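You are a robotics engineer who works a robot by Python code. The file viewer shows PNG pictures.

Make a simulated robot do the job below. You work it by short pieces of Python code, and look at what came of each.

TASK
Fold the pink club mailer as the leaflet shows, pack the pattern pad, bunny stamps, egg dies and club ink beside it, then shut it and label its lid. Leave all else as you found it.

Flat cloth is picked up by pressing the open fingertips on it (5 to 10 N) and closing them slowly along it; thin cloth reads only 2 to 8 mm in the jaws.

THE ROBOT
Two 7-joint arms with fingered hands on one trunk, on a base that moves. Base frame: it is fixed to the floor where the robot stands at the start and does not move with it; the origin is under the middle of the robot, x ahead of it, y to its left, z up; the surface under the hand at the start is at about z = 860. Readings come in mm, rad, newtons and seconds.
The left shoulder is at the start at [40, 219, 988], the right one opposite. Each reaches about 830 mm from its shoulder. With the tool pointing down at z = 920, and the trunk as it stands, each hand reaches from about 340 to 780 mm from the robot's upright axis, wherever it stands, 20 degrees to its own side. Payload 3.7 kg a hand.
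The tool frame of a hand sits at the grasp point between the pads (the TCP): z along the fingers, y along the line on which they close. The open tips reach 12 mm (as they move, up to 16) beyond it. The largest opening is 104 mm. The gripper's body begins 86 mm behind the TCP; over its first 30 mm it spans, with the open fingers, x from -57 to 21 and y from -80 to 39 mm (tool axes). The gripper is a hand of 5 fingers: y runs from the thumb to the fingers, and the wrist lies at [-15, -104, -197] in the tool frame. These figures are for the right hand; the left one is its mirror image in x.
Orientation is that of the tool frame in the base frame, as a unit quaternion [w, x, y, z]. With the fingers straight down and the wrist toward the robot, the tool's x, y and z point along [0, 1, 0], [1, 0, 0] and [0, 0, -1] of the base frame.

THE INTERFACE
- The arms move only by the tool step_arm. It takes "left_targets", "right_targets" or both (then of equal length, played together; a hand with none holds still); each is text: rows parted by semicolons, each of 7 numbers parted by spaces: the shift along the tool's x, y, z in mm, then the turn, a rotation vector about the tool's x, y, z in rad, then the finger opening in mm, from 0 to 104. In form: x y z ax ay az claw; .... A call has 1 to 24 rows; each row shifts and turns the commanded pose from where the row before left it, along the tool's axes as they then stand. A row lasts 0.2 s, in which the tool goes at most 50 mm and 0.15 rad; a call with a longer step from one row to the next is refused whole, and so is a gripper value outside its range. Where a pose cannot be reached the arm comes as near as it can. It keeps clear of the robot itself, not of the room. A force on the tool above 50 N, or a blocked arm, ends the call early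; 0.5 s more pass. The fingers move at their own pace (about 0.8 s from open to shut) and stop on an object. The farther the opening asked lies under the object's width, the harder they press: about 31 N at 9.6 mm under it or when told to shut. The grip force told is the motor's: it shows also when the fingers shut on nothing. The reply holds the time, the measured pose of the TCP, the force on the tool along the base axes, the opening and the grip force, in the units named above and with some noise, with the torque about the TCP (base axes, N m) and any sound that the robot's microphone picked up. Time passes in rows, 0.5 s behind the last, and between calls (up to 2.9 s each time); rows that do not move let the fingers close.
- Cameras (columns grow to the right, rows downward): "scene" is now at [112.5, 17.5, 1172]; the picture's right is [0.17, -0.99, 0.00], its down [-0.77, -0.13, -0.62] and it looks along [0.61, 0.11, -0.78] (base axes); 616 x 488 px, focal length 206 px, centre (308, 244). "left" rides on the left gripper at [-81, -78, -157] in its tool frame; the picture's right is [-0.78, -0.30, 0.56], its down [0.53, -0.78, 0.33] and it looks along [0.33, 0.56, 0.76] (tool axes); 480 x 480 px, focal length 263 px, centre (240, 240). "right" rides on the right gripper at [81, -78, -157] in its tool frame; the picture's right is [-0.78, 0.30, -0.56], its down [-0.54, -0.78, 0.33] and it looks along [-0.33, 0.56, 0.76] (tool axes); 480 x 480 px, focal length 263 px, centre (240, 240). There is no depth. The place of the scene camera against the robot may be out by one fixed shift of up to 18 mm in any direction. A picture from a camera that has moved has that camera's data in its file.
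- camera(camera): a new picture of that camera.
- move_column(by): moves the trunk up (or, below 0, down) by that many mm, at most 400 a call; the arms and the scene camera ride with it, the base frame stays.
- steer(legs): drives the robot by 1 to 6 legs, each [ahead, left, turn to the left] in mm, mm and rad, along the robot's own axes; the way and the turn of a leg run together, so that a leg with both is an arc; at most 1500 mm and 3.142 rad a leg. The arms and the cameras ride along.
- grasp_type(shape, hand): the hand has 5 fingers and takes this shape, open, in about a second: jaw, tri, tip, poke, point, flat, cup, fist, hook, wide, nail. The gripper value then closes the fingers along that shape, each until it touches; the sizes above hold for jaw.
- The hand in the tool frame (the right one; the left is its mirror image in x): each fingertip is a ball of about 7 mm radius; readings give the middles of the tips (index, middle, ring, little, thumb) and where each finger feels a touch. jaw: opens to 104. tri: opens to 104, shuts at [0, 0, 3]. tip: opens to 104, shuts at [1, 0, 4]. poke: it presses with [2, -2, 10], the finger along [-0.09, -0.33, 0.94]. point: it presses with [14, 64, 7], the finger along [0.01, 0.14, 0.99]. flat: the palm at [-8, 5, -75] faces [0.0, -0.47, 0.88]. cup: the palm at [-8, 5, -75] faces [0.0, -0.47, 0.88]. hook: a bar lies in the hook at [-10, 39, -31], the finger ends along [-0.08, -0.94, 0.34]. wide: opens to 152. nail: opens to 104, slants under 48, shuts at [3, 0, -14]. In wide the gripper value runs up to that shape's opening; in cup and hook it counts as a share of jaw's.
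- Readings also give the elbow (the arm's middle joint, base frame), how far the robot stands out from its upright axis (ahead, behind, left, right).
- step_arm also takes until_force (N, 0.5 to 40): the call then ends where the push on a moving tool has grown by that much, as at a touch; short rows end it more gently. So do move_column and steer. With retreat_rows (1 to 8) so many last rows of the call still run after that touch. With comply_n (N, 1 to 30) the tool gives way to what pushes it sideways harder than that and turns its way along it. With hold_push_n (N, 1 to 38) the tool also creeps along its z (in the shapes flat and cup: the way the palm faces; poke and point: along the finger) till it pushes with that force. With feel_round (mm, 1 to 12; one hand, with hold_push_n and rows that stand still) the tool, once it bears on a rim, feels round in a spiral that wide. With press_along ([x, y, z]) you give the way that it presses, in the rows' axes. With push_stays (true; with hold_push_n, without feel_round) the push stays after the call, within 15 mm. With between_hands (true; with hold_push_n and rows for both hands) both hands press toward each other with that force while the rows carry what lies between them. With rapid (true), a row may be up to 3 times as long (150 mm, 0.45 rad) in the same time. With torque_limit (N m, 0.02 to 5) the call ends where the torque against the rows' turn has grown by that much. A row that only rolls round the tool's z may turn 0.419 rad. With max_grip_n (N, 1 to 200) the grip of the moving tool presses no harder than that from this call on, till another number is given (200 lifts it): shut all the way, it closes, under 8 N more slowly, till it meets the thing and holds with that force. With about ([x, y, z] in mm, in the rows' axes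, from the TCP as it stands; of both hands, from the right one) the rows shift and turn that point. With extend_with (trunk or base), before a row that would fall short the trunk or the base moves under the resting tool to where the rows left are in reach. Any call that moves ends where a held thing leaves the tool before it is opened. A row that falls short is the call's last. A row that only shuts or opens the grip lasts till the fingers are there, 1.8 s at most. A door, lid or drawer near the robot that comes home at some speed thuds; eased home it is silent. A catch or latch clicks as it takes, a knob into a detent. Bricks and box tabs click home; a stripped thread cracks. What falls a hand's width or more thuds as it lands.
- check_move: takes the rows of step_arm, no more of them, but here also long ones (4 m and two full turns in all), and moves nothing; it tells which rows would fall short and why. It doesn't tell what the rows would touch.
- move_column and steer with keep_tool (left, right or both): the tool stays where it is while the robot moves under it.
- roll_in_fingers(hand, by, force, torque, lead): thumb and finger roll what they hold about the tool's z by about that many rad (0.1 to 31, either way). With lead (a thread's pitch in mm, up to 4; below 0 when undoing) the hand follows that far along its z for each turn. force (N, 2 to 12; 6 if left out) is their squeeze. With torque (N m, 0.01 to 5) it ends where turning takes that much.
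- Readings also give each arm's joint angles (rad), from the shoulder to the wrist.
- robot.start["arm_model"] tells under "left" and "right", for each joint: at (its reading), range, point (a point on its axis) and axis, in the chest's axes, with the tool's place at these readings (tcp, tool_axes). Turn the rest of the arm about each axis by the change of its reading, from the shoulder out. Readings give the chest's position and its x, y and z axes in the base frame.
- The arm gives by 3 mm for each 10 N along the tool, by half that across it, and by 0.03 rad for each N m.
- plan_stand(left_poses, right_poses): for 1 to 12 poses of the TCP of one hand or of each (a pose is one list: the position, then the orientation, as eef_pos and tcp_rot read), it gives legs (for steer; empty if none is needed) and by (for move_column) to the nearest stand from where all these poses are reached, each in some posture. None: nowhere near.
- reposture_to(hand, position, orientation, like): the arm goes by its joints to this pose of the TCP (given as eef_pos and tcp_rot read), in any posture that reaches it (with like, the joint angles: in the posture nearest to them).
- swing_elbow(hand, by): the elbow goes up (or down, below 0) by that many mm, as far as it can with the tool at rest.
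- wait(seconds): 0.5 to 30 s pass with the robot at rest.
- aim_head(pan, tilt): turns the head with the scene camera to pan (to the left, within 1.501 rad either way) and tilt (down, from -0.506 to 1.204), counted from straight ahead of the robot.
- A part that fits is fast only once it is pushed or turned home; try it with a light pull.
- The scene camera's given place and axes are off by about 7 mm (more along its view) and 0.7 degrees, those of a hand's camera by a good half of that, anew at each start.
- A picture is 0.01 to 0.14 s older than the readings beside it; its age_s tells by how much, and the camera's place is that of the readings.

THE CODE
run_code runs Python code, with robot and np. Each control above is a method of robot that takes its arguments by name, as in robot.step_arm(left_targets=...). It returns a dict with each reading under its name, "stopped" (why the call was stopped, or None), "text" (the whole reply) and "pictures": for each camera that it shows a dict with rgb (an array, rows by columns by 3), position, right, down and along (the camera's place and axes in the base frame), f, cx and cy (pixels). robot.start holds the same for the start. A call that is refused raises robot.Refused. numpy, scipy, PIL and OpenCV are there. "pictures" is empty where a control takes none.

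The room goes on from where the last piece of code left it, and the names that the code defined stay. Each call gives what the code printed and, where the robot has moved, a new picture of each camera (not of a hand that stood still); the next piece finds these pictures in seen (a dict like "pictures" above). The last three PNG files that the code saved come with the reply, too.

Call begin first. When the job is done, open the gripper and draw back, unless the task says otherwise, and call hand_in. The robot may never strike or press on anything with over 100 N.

Request:
begin()

```text
The code runs in /workdir/runs/start0.
t: 0.0
left_eef_pos: [457.5, 374.0, 1003.8]
left_tcp_rot: [0.001, 0.707, 0.707, 0.0]
left_contact_force: [-0.8, -0.6, 0.7]
left_moment: [-0.03, -0.01, 0.01]
left_gripper_width: 103.7
left_grasp_force: 0.1
left_shape: jaw
left_fingertips: [[-6.0, 58.3, 2.8], [11.3, 58.5, 4.0], [28.4, 59.9, -1.0], [43.1, 56.4, -19.1], [0.4, -59.6, 2.1]]
left_joint angles: [1.307, 1.005, -0.38, 1.791, 1.185, -1.99, 0.426]
left_elbow: [214.3, 483.9, 959.8]
right_eef_pos: [588.0, -48.5, 1052.4]
right_tcp_rot: [-0.002, 0.707, 0.707, 0.0]
right_contact_force: [-0.9, -0.5, -0.5]
right_moment: [-0.01, -0.01, 0.01]
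right_gripper_width: 103.6
right_grasp_force: 0.0
right_shape: jaw
right_fingertips: [[6.5, 58.0, 3.2], [-10.7, 59.0, 3.3], [-28.1, 59.0, -0.2], [-42.5, 56.7, -19.7], [0.1, -59.2, 2.2]]
right_joint angles: [2.004, 0.241, -1.375, 1.134, -1.819, 1.609, -2.274]
right_elbow: [324.9, -277.3, 1124.0]
trunk travel left (down, up): [-225.0, 246.0]
robot x, y, heading: [0.6, -1.0, 0.002]
stands out: [664.0, 427.0, 561.0, 347.0]
chest position: [1.2, 2.4, 986.8]
chest axes: [[1.0, 0.0, -0.0017], [0.0, 1.0, -0.0015], [0.0017, 0.0015, 1.0]]
head pan, tilt: [0.171, 0.899]
at 0 s; pictures: scene, right, left
```

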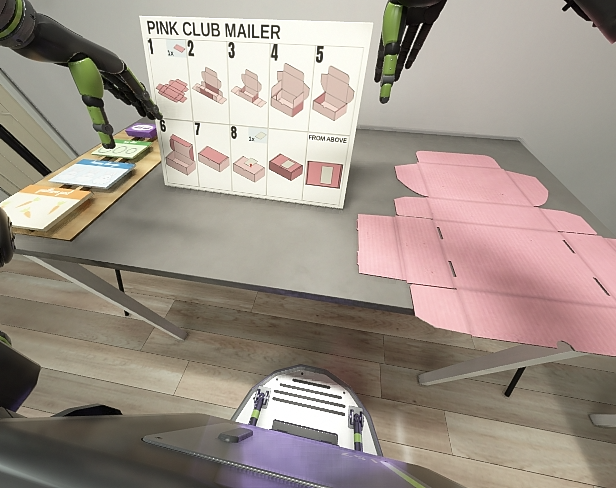

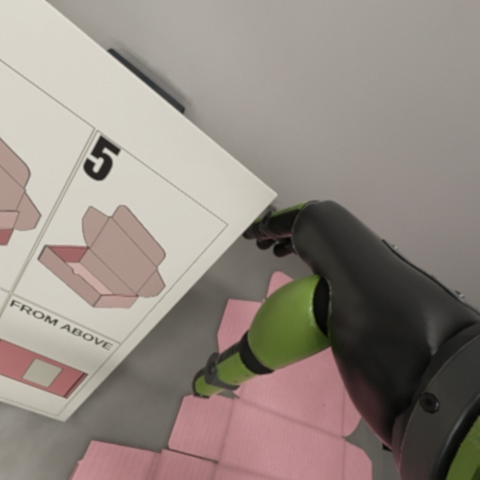

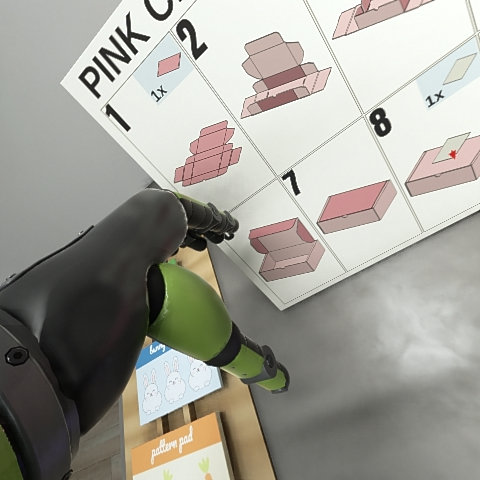

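```python
from PIL import Image
import json, time
print(robot.start.keys())
for k,v in robot.start.items():
    if k not in ('pictures','text'): print(k, v)
p=robot.start['pictures']
for k in p: print(k,{a:b for a,b in p[k].items() if a!='rgb'})
im=Image.fromarray(p['scene']['rgb']).crop((130,10,380,215)).resize((1250,1025),Image.LANCZOS); im.save('a.png')
```

```text
dict_keys(['stopped', 'text', 't', 'left_eef_pos', 'left_tcp_rot', 'left_contact_force', 'left_moment', 'left_gripper_width', 'left_grasp_force', 'left_shape', 'left_fingertips', 'left_joint angles', 'left_elbow', 'right_eef_pos', 'right_tcp_rot', 'right_contact_force', 'right_moment', 'right_gripper_width', 'right_grasp_force', 'right_shape', 'right_fingertips', 'right_joint angles', 'right_elbow', 'trunk travel left (down, up)', 'robot x, y, heading', 'stands out', 'chest position', 'chest axes', 'head pan, tilt', 'pictures', 'arm_model'])
stopped None
t 0.0
left_eef_pos [457.5, 374.0, 1003.8]
left_tcp_rot [0.001, 0.707, 0.707, 0.0]
left_contact_force [-0.8, -0.6, 0.7]
left_moment [-0.03, -0.01, 0.01]
left_gripper_width 103.7
left_grasp_force 0.1
left_shape jaw
left_fingertips [[-6.0, 58.3, 2.8], [11.3, 58.5, 4.0], [28.4, 59.9, -1.0], [43.1, 56.4, -19.1], [0.4, -59.6, 2.1]]
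left_joint angles [1.307, 1.005, -0.38, 1.791, 1.185, -1.99, 0.426]
left_elbow [214.3, 483.9, 959.8]
right_eef_pos [588.0, -48.5, 1052.4]
right_tcp_rot [-0.002, 0.707, 0.707, 0.0]
right_contact_force [-0.9, -0.5, -0.5]
right_moment [-0.01, -0.01, 0.01]
right_gripper_width 103.6
right_grasp_force 0.0
right_shape jaw
right_fingertips [[6.5, 58.0, 3.2], [-10.7, 59.0, 3.3], [-28.1, 59.0, -0.2], [-42.5, 56.7, -19.7], [0.1, -59.2, 2.2]]
right_joint angles [2.004, 0.241, -1.375, 1.134, -1.819, 1.609, -2.274]
right_elbow [324.9, -277.3, 1124.0]
trunk travel left (down, up) [-225.0, 246.0]
robot x, y, heading [0.6, -1.0, 0.002]
stands out [664.0, 427.0, 561.0, 347.0]
chest position [1.2, 2.4, 986.8]
chest axes [[1.0, 0.0, -0.0017], [0.0, 1.0, -0.0015], [0.0017, 0.0015, 1.0]]
head pan, tilt [0.171, 0.899]
arm_model {'left': {'at': [1.30778, 1.00531, -0.37996, 1.79001, 1.18578, -1.99037, 0.42586], 'range': [[-1.15192, 2.96706], [-0.40143, 2.56563], [-2.56563, 2.56563], [0.03491, 2.51327], [-2.86234, 2.86234], [-2.00713, 2.00713], [-3.00197, 3.00197]], 'point': [[38.3, 149.1, 0.9], [38.3, 217.6, 1.0], [87.6, 298.0, -12.1], [213.3, 481.5, -26.2], [264.9, 461.7, 52.1], [347.9, 386.2, 216.6], [381.1, 386.3, 172.8]], 'axis': [[0.0, -1.0, -0.0015], [0.2584, -0.0015, 0.966], [-0.5176, -0.8446, 0.1372], [0.6617, -0.4967, -0.5616], [-0.4169, 0.3788, -0.8263], [-0.329, -0.9103, -0.2512], [-0.6039, -0.0017, 0.7971]], 'slides': [False, False, False, False, False, False, False], 'tcp': [452.8, 371.7, 19.6], 'tool_axes': [[-0.0003, 1.0, 0.0019], [1.0, 0.0003, 0.0026], [0.0026, 0.0019, -1.0]]}, 'right': {'at': [2.00346, 0.24138, -1.37567, 1.13359, -1.81881, 1.60954, -2.27434], 'range': [[-1.15192, 2.96706], [-0.40143, 2.56563], [-2.56563, 2.56563], [0.03491, 2.51327], [-2.86234, 2.86234], [-2.00713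, 2.00713], [-3.00197, 3.00197]], 'point': [[38.3, -152.1, 0.4], [38.3, -220.6, 0.3], [122.1, -243.4, 39.2], [320.3, -277.6, 135.4], [381.2, -218.7, 180.1], [479.1, -67.1, 264.3], [512.3, -67.0, 220.4]], 'axis': [[0.0, -1.0, -0.0015], [0.4209, 0.0014, -0.9071], [0.8808, -0.2396, 0.4083], [-0.455, -0.1896, 0.8701], [0.4916, 0.7612, 0.4229], [-0.6081, 0.6477, -0.459], [0.6038, 0.0021, -0.7971]], 'slides': [False, False, False, False, False, False, False], 'tcp': [584.1, -51.6, 67.3], 'tool_axes': [[-0.0003, 1.0, 0.0023], [1.0, 0.0003, 0.0025], [0.0025, 0.0023, -1.0]]}}
scene {'position': array([ 112.5,   17.5, 1172. ]), 'right': array([ 0.1707, -0.9853,  0.0012]), 'down': array([-0.7721, -0.1345, -0.6211]), 'along': array([ 0.6121,  0.1051, -0.7838]), 'f': 206.4, 'cx': 308.0, 'cy': 244.0, 'age_s': 0.04}
right {'position': array([ 509.3,   32.9, 1208.4]), 'right': array([ 0.2977, -0.776 ,  0.556 ]), 'down': array([-0.7773, -0.5352, -0.3308]), 'along': array([ 0.5543, -0.3337, -0.7625]), 'f': 262.9, 'cx': 240.0, 'cy': 240.0, 'age_s': 0.053}
left {'position': array([ 377.2,  294.4, 1160.7]), 'right': array([-0.2969, -0.7762, -0.5562]), 'down': array([-0.7774,  0.5347, -0.3314]), 'along': array([ 0.5546,  0.3339, -0.7622]), 'f': 262.9, 'cx': 240.0, 'cy': 240.0, 'age_s': 0.052}
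at 0 s; pictures: a.png
```

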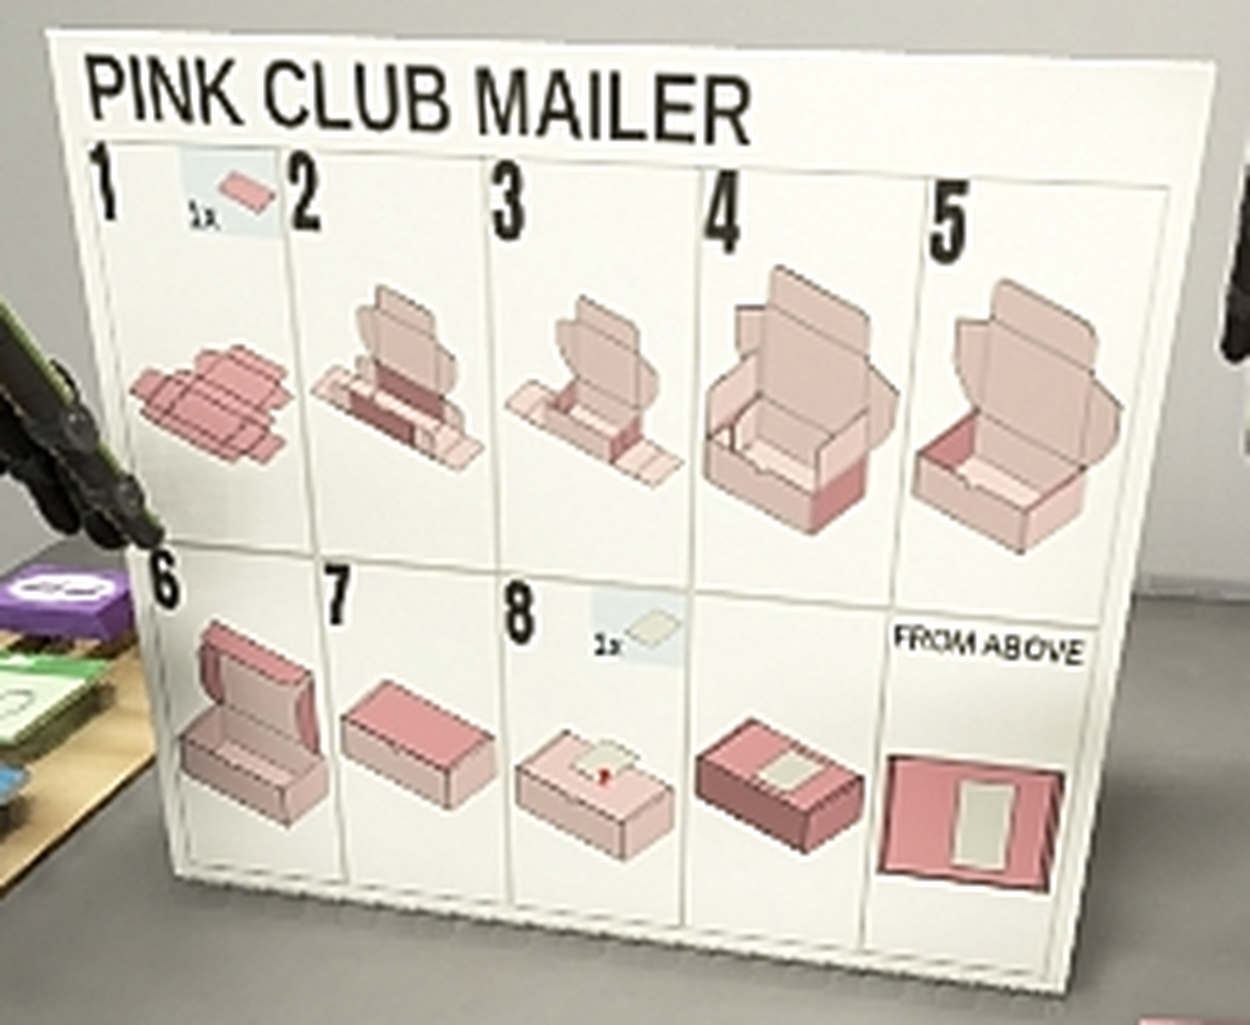

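```python
from scipy.spatial.transform import Rotation as Rot
import cv2, pickle
np.set_printoptions(precision=3,suppress=True,linewidth=160)
S={'last':robot.start}
PICS={}
def upd(r):
    if r is not None and 'left_eef_pos' in r: S['last']=r
    return r
def snap(cam,name=None):
    r=robot.camera(camera=cam); p=r['pictures'][cam]
    if name: PICS[name]=p
    return p
def save(p,fn,box=None,scale=2):
    im=Image.fromarray(p['rgb'] if isinstance(p,dict) else p)
    if box: im=im.crop(box)
    im=im.resize((int(im.width*scale),int(im.height*scale)),Image.LANCZOS); im.save(fn)
def ray(p,u,v):
    d=np.array(p['along'])+np.array(p['right'])*(u-p['cx'])/p['f']+np.array(p['down'])*(v-p['cy'])/p['f']
    return np.array(p['position'],float),d/np.linalg.norm(d)
def onz(p,u,v,z=860):
    o,d=ray(p,u,v); return o+d*(z-o[2])/d[2]
def proj(p,X):
    X=np.array(X,float)-np.array(p['position']); w=X@np.array(p['along'])
    return np.stack([p['cx']+p['f']*(X@np.array(p['right']))/w,p['cy']+p['f']*(X@np.array(p['down']))/w],-1)
def tri(obs):
    A=np.zeros((3,3));b=np.zeros(3)
    for p,u,v in obs:
        o,d=ray(p,u,v);M=np.eye(3)-np.outer(d,d);A+=M;b+=M@o
    X=np.linalg.solve(A,b)
    return X,[np.round(proj(p,X)-[u,v],1) for p,u,v in obs]
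r=upd(robot.aim_head(pan=-0.6,tilt=0.8)); print(r['text'])
p=snap('scene','h_r'); save(p,'a.png')
r=upd(robot.aim_head(pan=0.9,tilt=0.7))
p=snap('scene','h_l'); save(p,'b.png')
```

```text
t: 1.5
left_eef_pos: [457.7, 374.1, 1003.9]
left_tcp_rot: [0.0, 0.707, 0.707, -0.001]
left_contact_force: [-0.2, -0.1, -0.6]
left_moment: [-0.01, 0.0, 0.0]
left_gripper_width: 103.7
left_grasp_force: 0.1
left_shape: jaw
left_fingertips: [[-6.0, 58.3, 2.8], [11.3, 58.5, 4.0], [28.4, 59.9, -1.0], [43.1, 56.4, -19.1], [0.4, -59.6, 2.1]]
left_joint angles: [1.309, 1.005, -0.38, 1.787, 1.185, -1.991, 0.426]
left_elbow: [214.3, 483.9, 959.8]
right_eef_pos: [588.3, -48.6, 1052.3]
right_tcp_rot: [-0.001, 0.707, 0.707, -0.001]
right_contact_force: [-0.2, 0.0, -0.2]
right_moment: [-0.03, -0.01, 0.05]
right_gripper_width: 103.6
right_grasp_force: 0.0
right_shape: jaw
right_fingertips: [[6.5, 58.0, 3.2], [-10.7, 59.0, 3.3], [-28.1, 59.0, -0.2], [-42.5, 56.7, -19.7], [0.1, -59.2, 2.2]]
right_joint angles: [2.004, 0.239, -1.377, 1.131, -1.819, 1.609, -2.276]
right_elbow: [322.4, -274.8, 1122.6]
trunk travel left (down, up): [-225.0, 246.0]
robot x, y, heading: [0.6, -1.0, 0.002]
stands out: [664.0, 427.0, 561.0, 347.0]
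chest position: [1.2, 2.4, 986.8]
chest axes: [[1.0, 0.0, -0.0017], [0.0, 1.0, -0.0015], [0.0017, 0.0015, 1.0]]
head pan, tilt: [-0.6, 0.798]
at 4 s; pictures: scene, a.png, b.png
```

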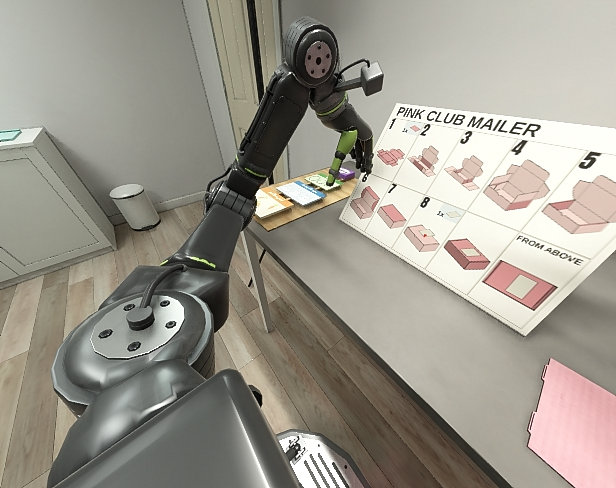

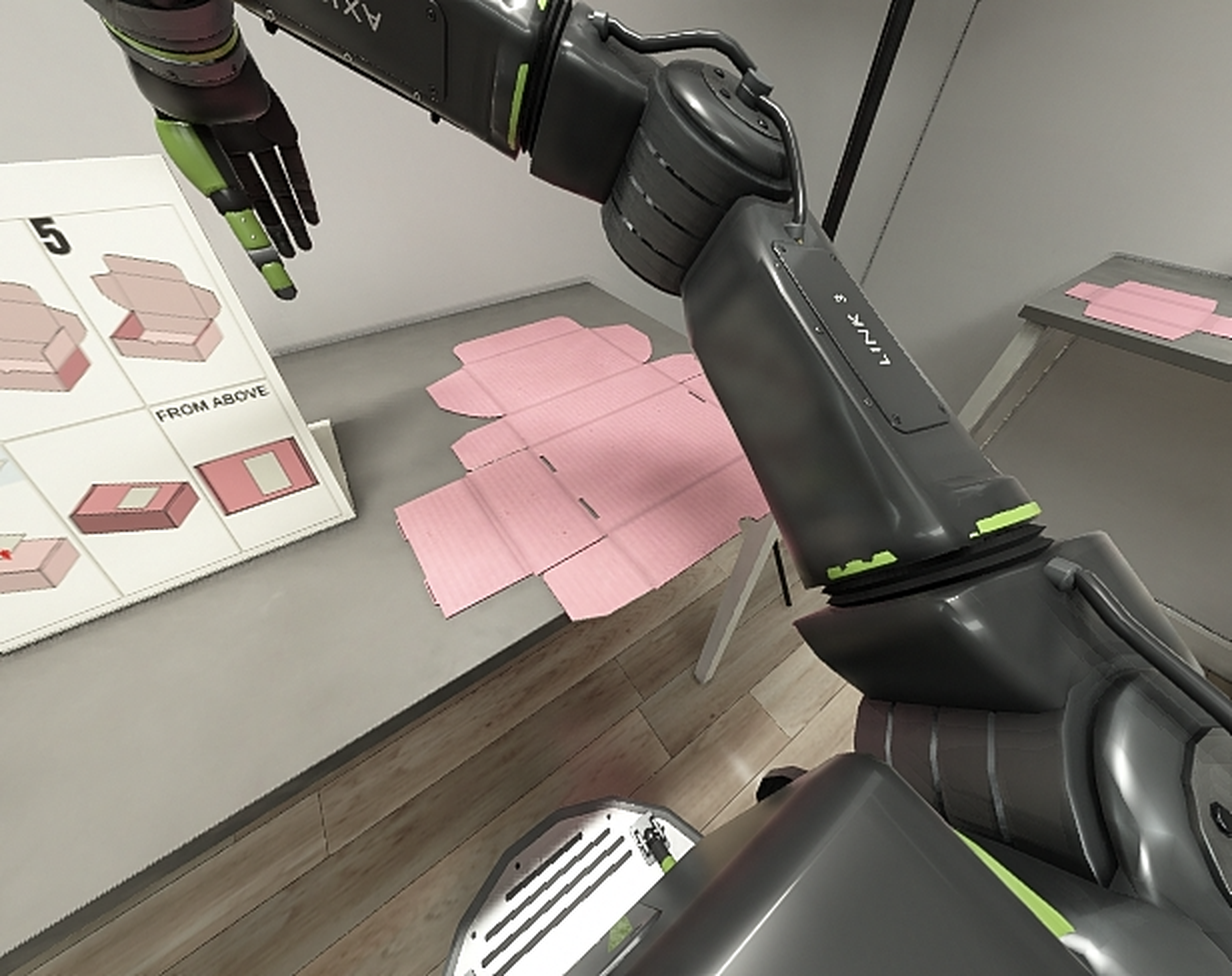

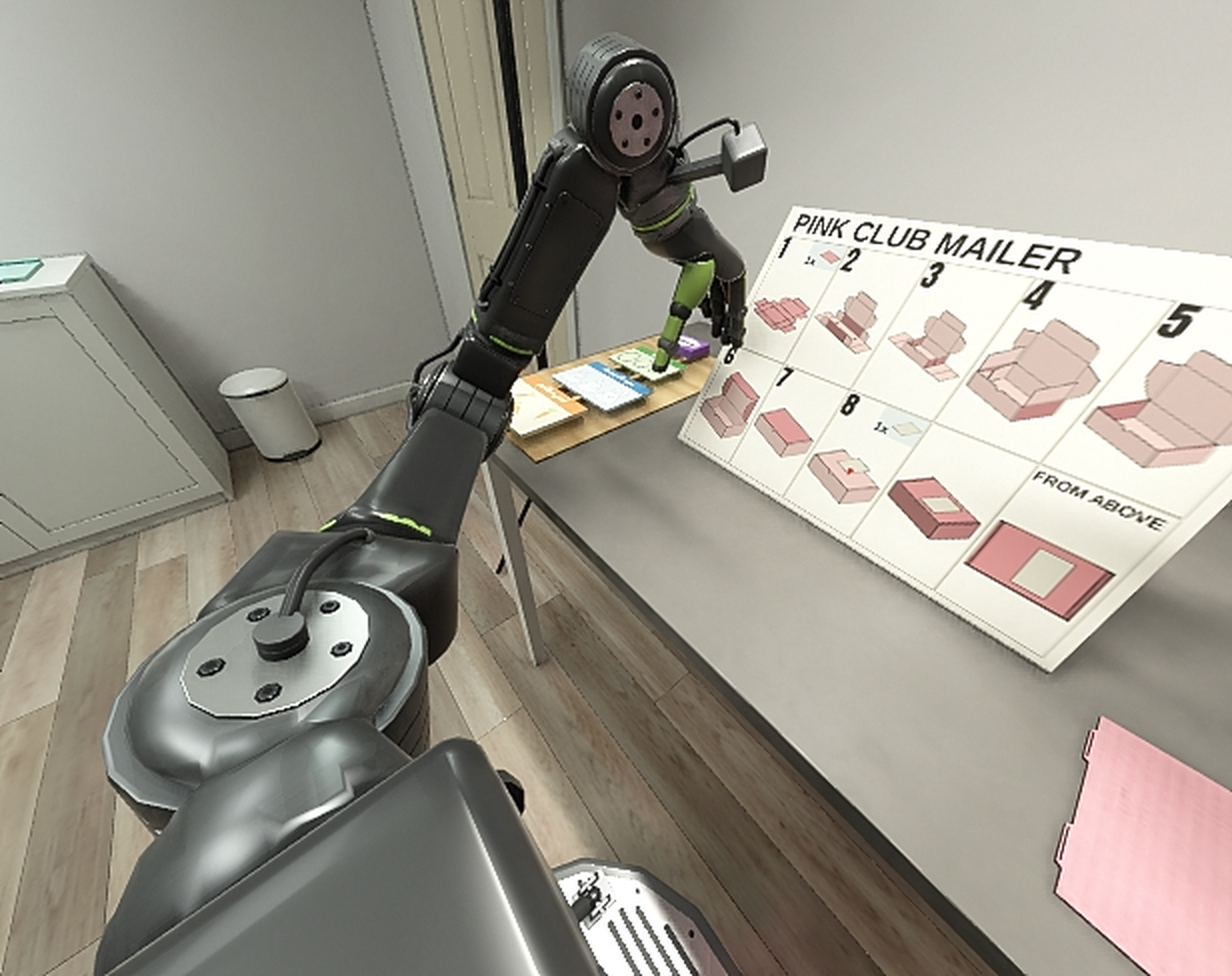

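```python
r=upd(robot.move_column(by=230)); print(r['text'])
r=upd(robot.aim_head(pan=-0.5,tilt=0.95))
p=snap('scene','h_r2'); save(p,'a.png')
r=upd(robot.aim_head(pan=0.6,tilt=0.9))
p=snap('scene','h_l2'); save(p,'b.png')
r=upd(robot.aim_head(pan=-1.3,tilt=0.6))
p=snap('scene','h_r3'); save(p,'c.png')
```

```text
t: 6.8
left_eef_pos: [455.6, 374.5, 1234.1]
left_tcp_rot: [0.0, 0.707, 0.707, -0.001]
left_contact_force: [-0.4, 0.1, 0.1]
left_moment: [0.01, -0.01, 0.0]
left_gripper_width: 103.7
left_grasp_force: 0.0
left_shape: jaw
left_fingertips: [[-6.0, 58.3, 2.8], [11.3, 58.5, 4.0], [28.4, 59.9, -1.0], [43.1, 56.4, -19.1], [0.4, -59.6, 2.1]]
left_joint angles: [1.311, 1.002, -0.374, 1.791, 1.185, -1.998, 0.426]
left_elbow: [214.6, 480.3, 1187.3]
right_eef_pos: [586.9, -49.2, 1282.0]
right_tcp_rot: [-0.001, 0.707, 0.707, -0.001]
right_contact_force: [0.2, -0.8, 0.5]
right_moment: [-0.02, -0.01, 0.01]
right_gripper_width: 103.6
right_grasp_force: 0.1
right_shape: jaw
right_fingertips: [[6.5, 58.0, 3.2], [-10.7, 59.0, 3.3], [-28.1, 59.0, -0.2], [-42.5, 56.7, -19.7], [0.1, -59.2, 2.2]]
right_joint angles: [2.007, 0.244, -1.375, 1.14, -1.817, 1.614, -2.272]
right_elbow: [320.7, -276.0, 1350.7]
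trunk travel left (down, up): [-455.0, 16.0]
robot x, y, heading: [0.6, -1.0, 0.002]
stands out: [664.0, 303.0, 561.0, 348.0]
chest position: [4.0, 1.4, 1217.0]
chest axes: [[1.0, 0.0, -0.0027], [0.0, 1.0, -0.0017], [0.0027, 0.0017, 1.0]]
head pan, tilt: [0.899, 0.7]
at 13 s; pictures: scene, right, left, a.png, b.png, c.png
```

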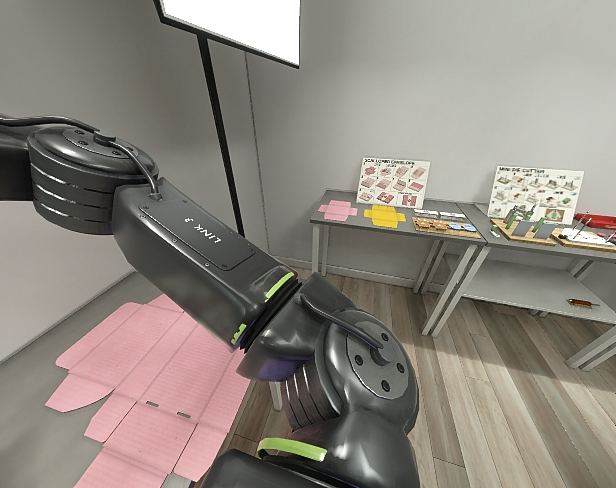

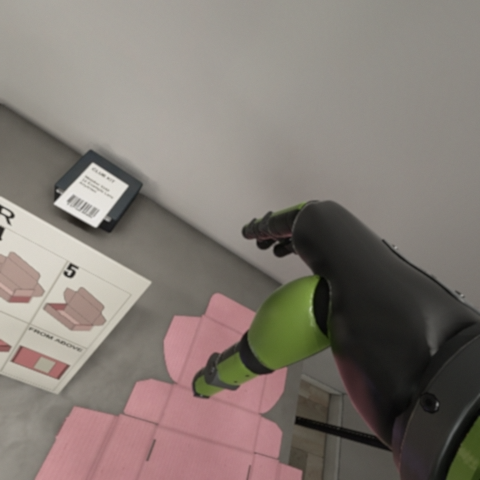

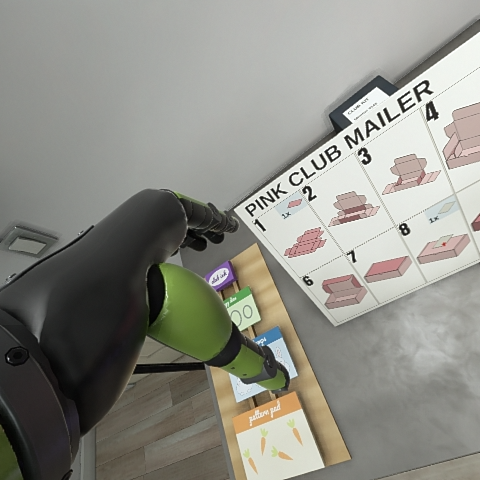

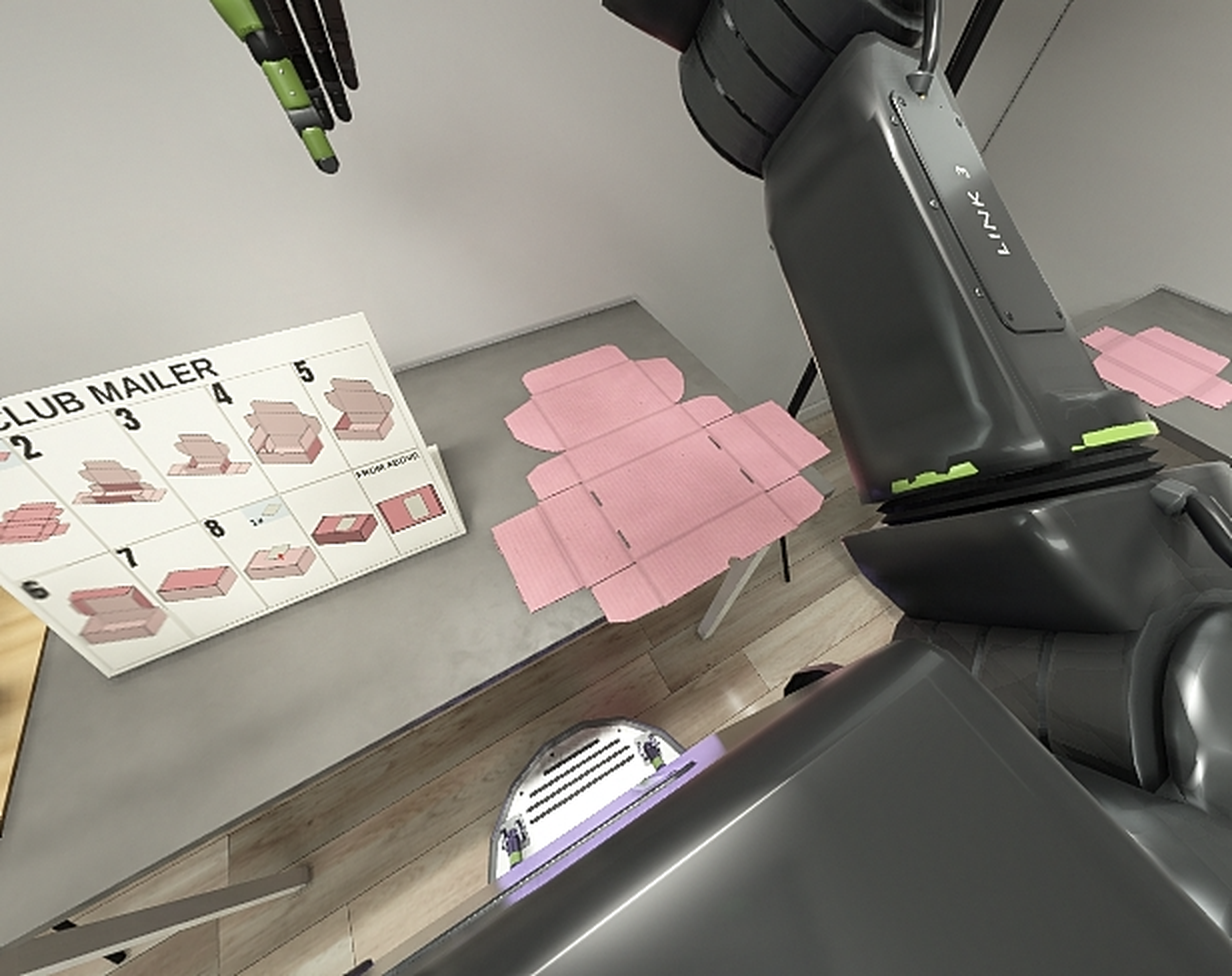

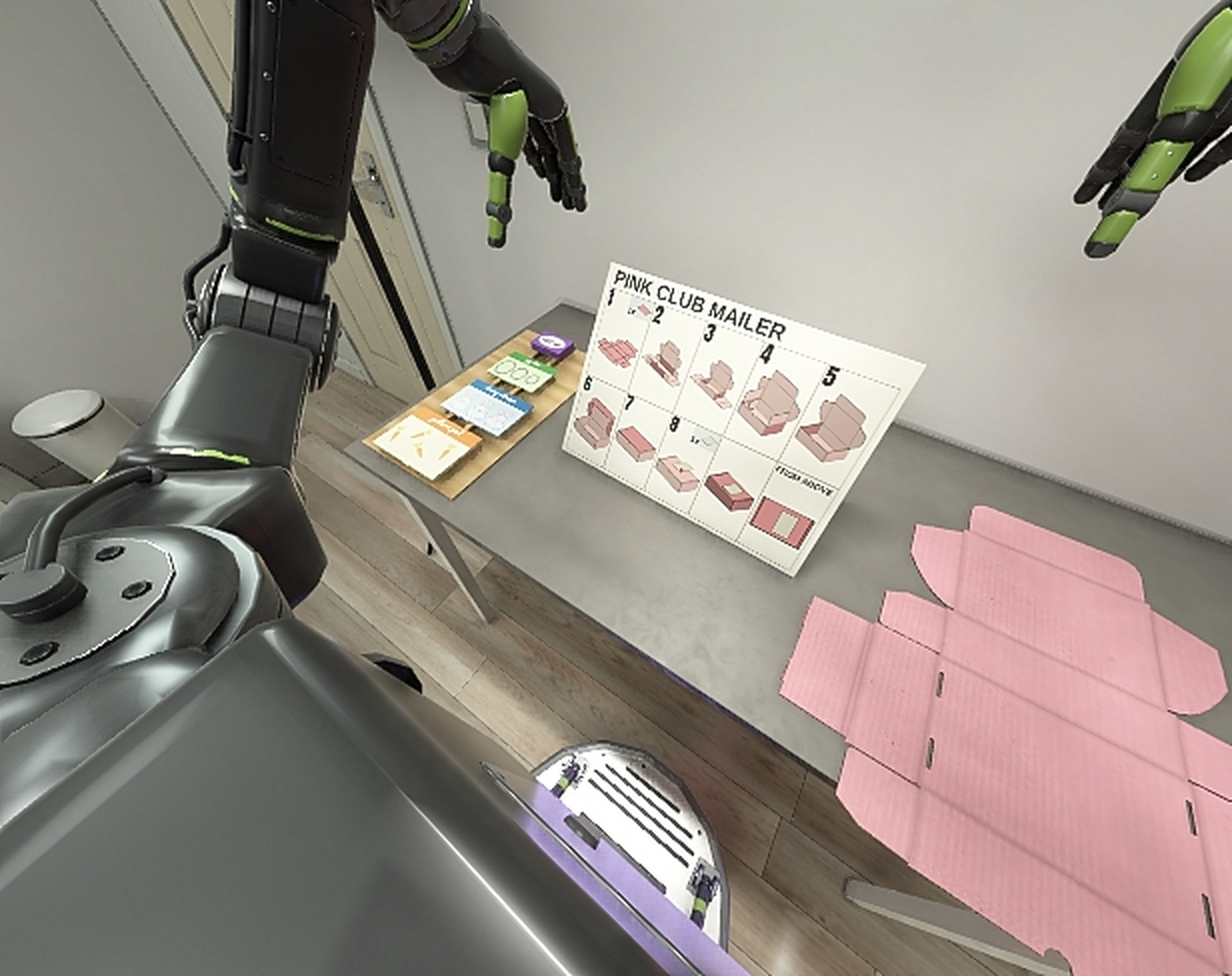

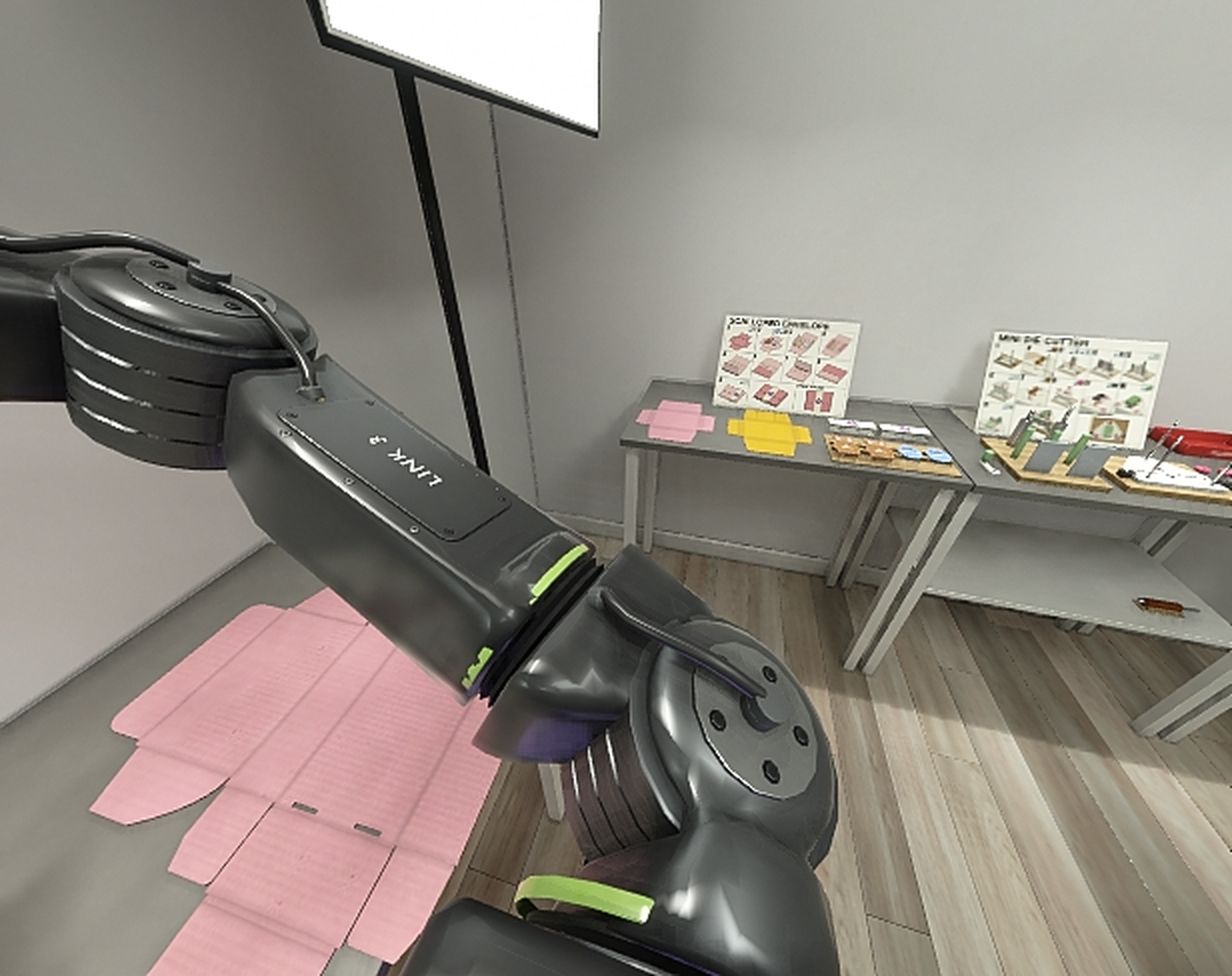

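```python
from PIL import ImageDraw
def topview(p,x0,x1,y0,y1,z=860,s=1.5,grid=50,fn=None):
    # image: up=+x, left=+y
    H=int((x1-x0)*s);W=int((y1-y0)*s)
    xs=x1-(np.arange(H)+.5)/s; ys=y1-(np.arange(W)+.5)/s
    X,Y=np.meshgrid(xs,ys,indexing='ij')
    P=np.stack([X,Y,np.full_like(X,z)],-1)
    uv=proj(p,P).astype(np.float32)
    im=cv2.remap(np.ascontiguousarray(p['rgb']),uv[...,0]-0.0,uv[...,1]-0.0,cv2.INTER_CUBIC)
    im=Image.fromarray(im);d=ImageDraw.Draw(im,'RGBA')
    if grid:
        for x in range(int(np.ceil(x0/grid))*grid,int(x1)+1,grid):
            v=(x1-x)*s; d.line([(0,v),(W,v)],fill=(0,0,255,60)); d.text((2,v-11),str(x),fill=(0,0,160,255))
        for y in range(int(np.ceil(y0/grid))*grid,int(y1)+1,grid):
            u=(y1-y)*s; d.line([(u,0),(u,H)],fill=(0,0,255,60)); d.text((u+2,2),str(y),fill=(0,0,160,255))
    if fn: im.save(fn)
    return im
topview(PICS['h_r2'],150,950,-750,150,fn='a.png',s=1.4)
topview(PICS['h_l2'],150,1000,-200,900,fn='b.png',s=1.2)
topview(seen['right'],150,1100,-600,400,fn='c.png',s=1.2)
PICS['R0']=seen['right'];PICS['L0']=seen['left']
```

```text
at 13 s; pictures: a.png, b.png, c.png
```

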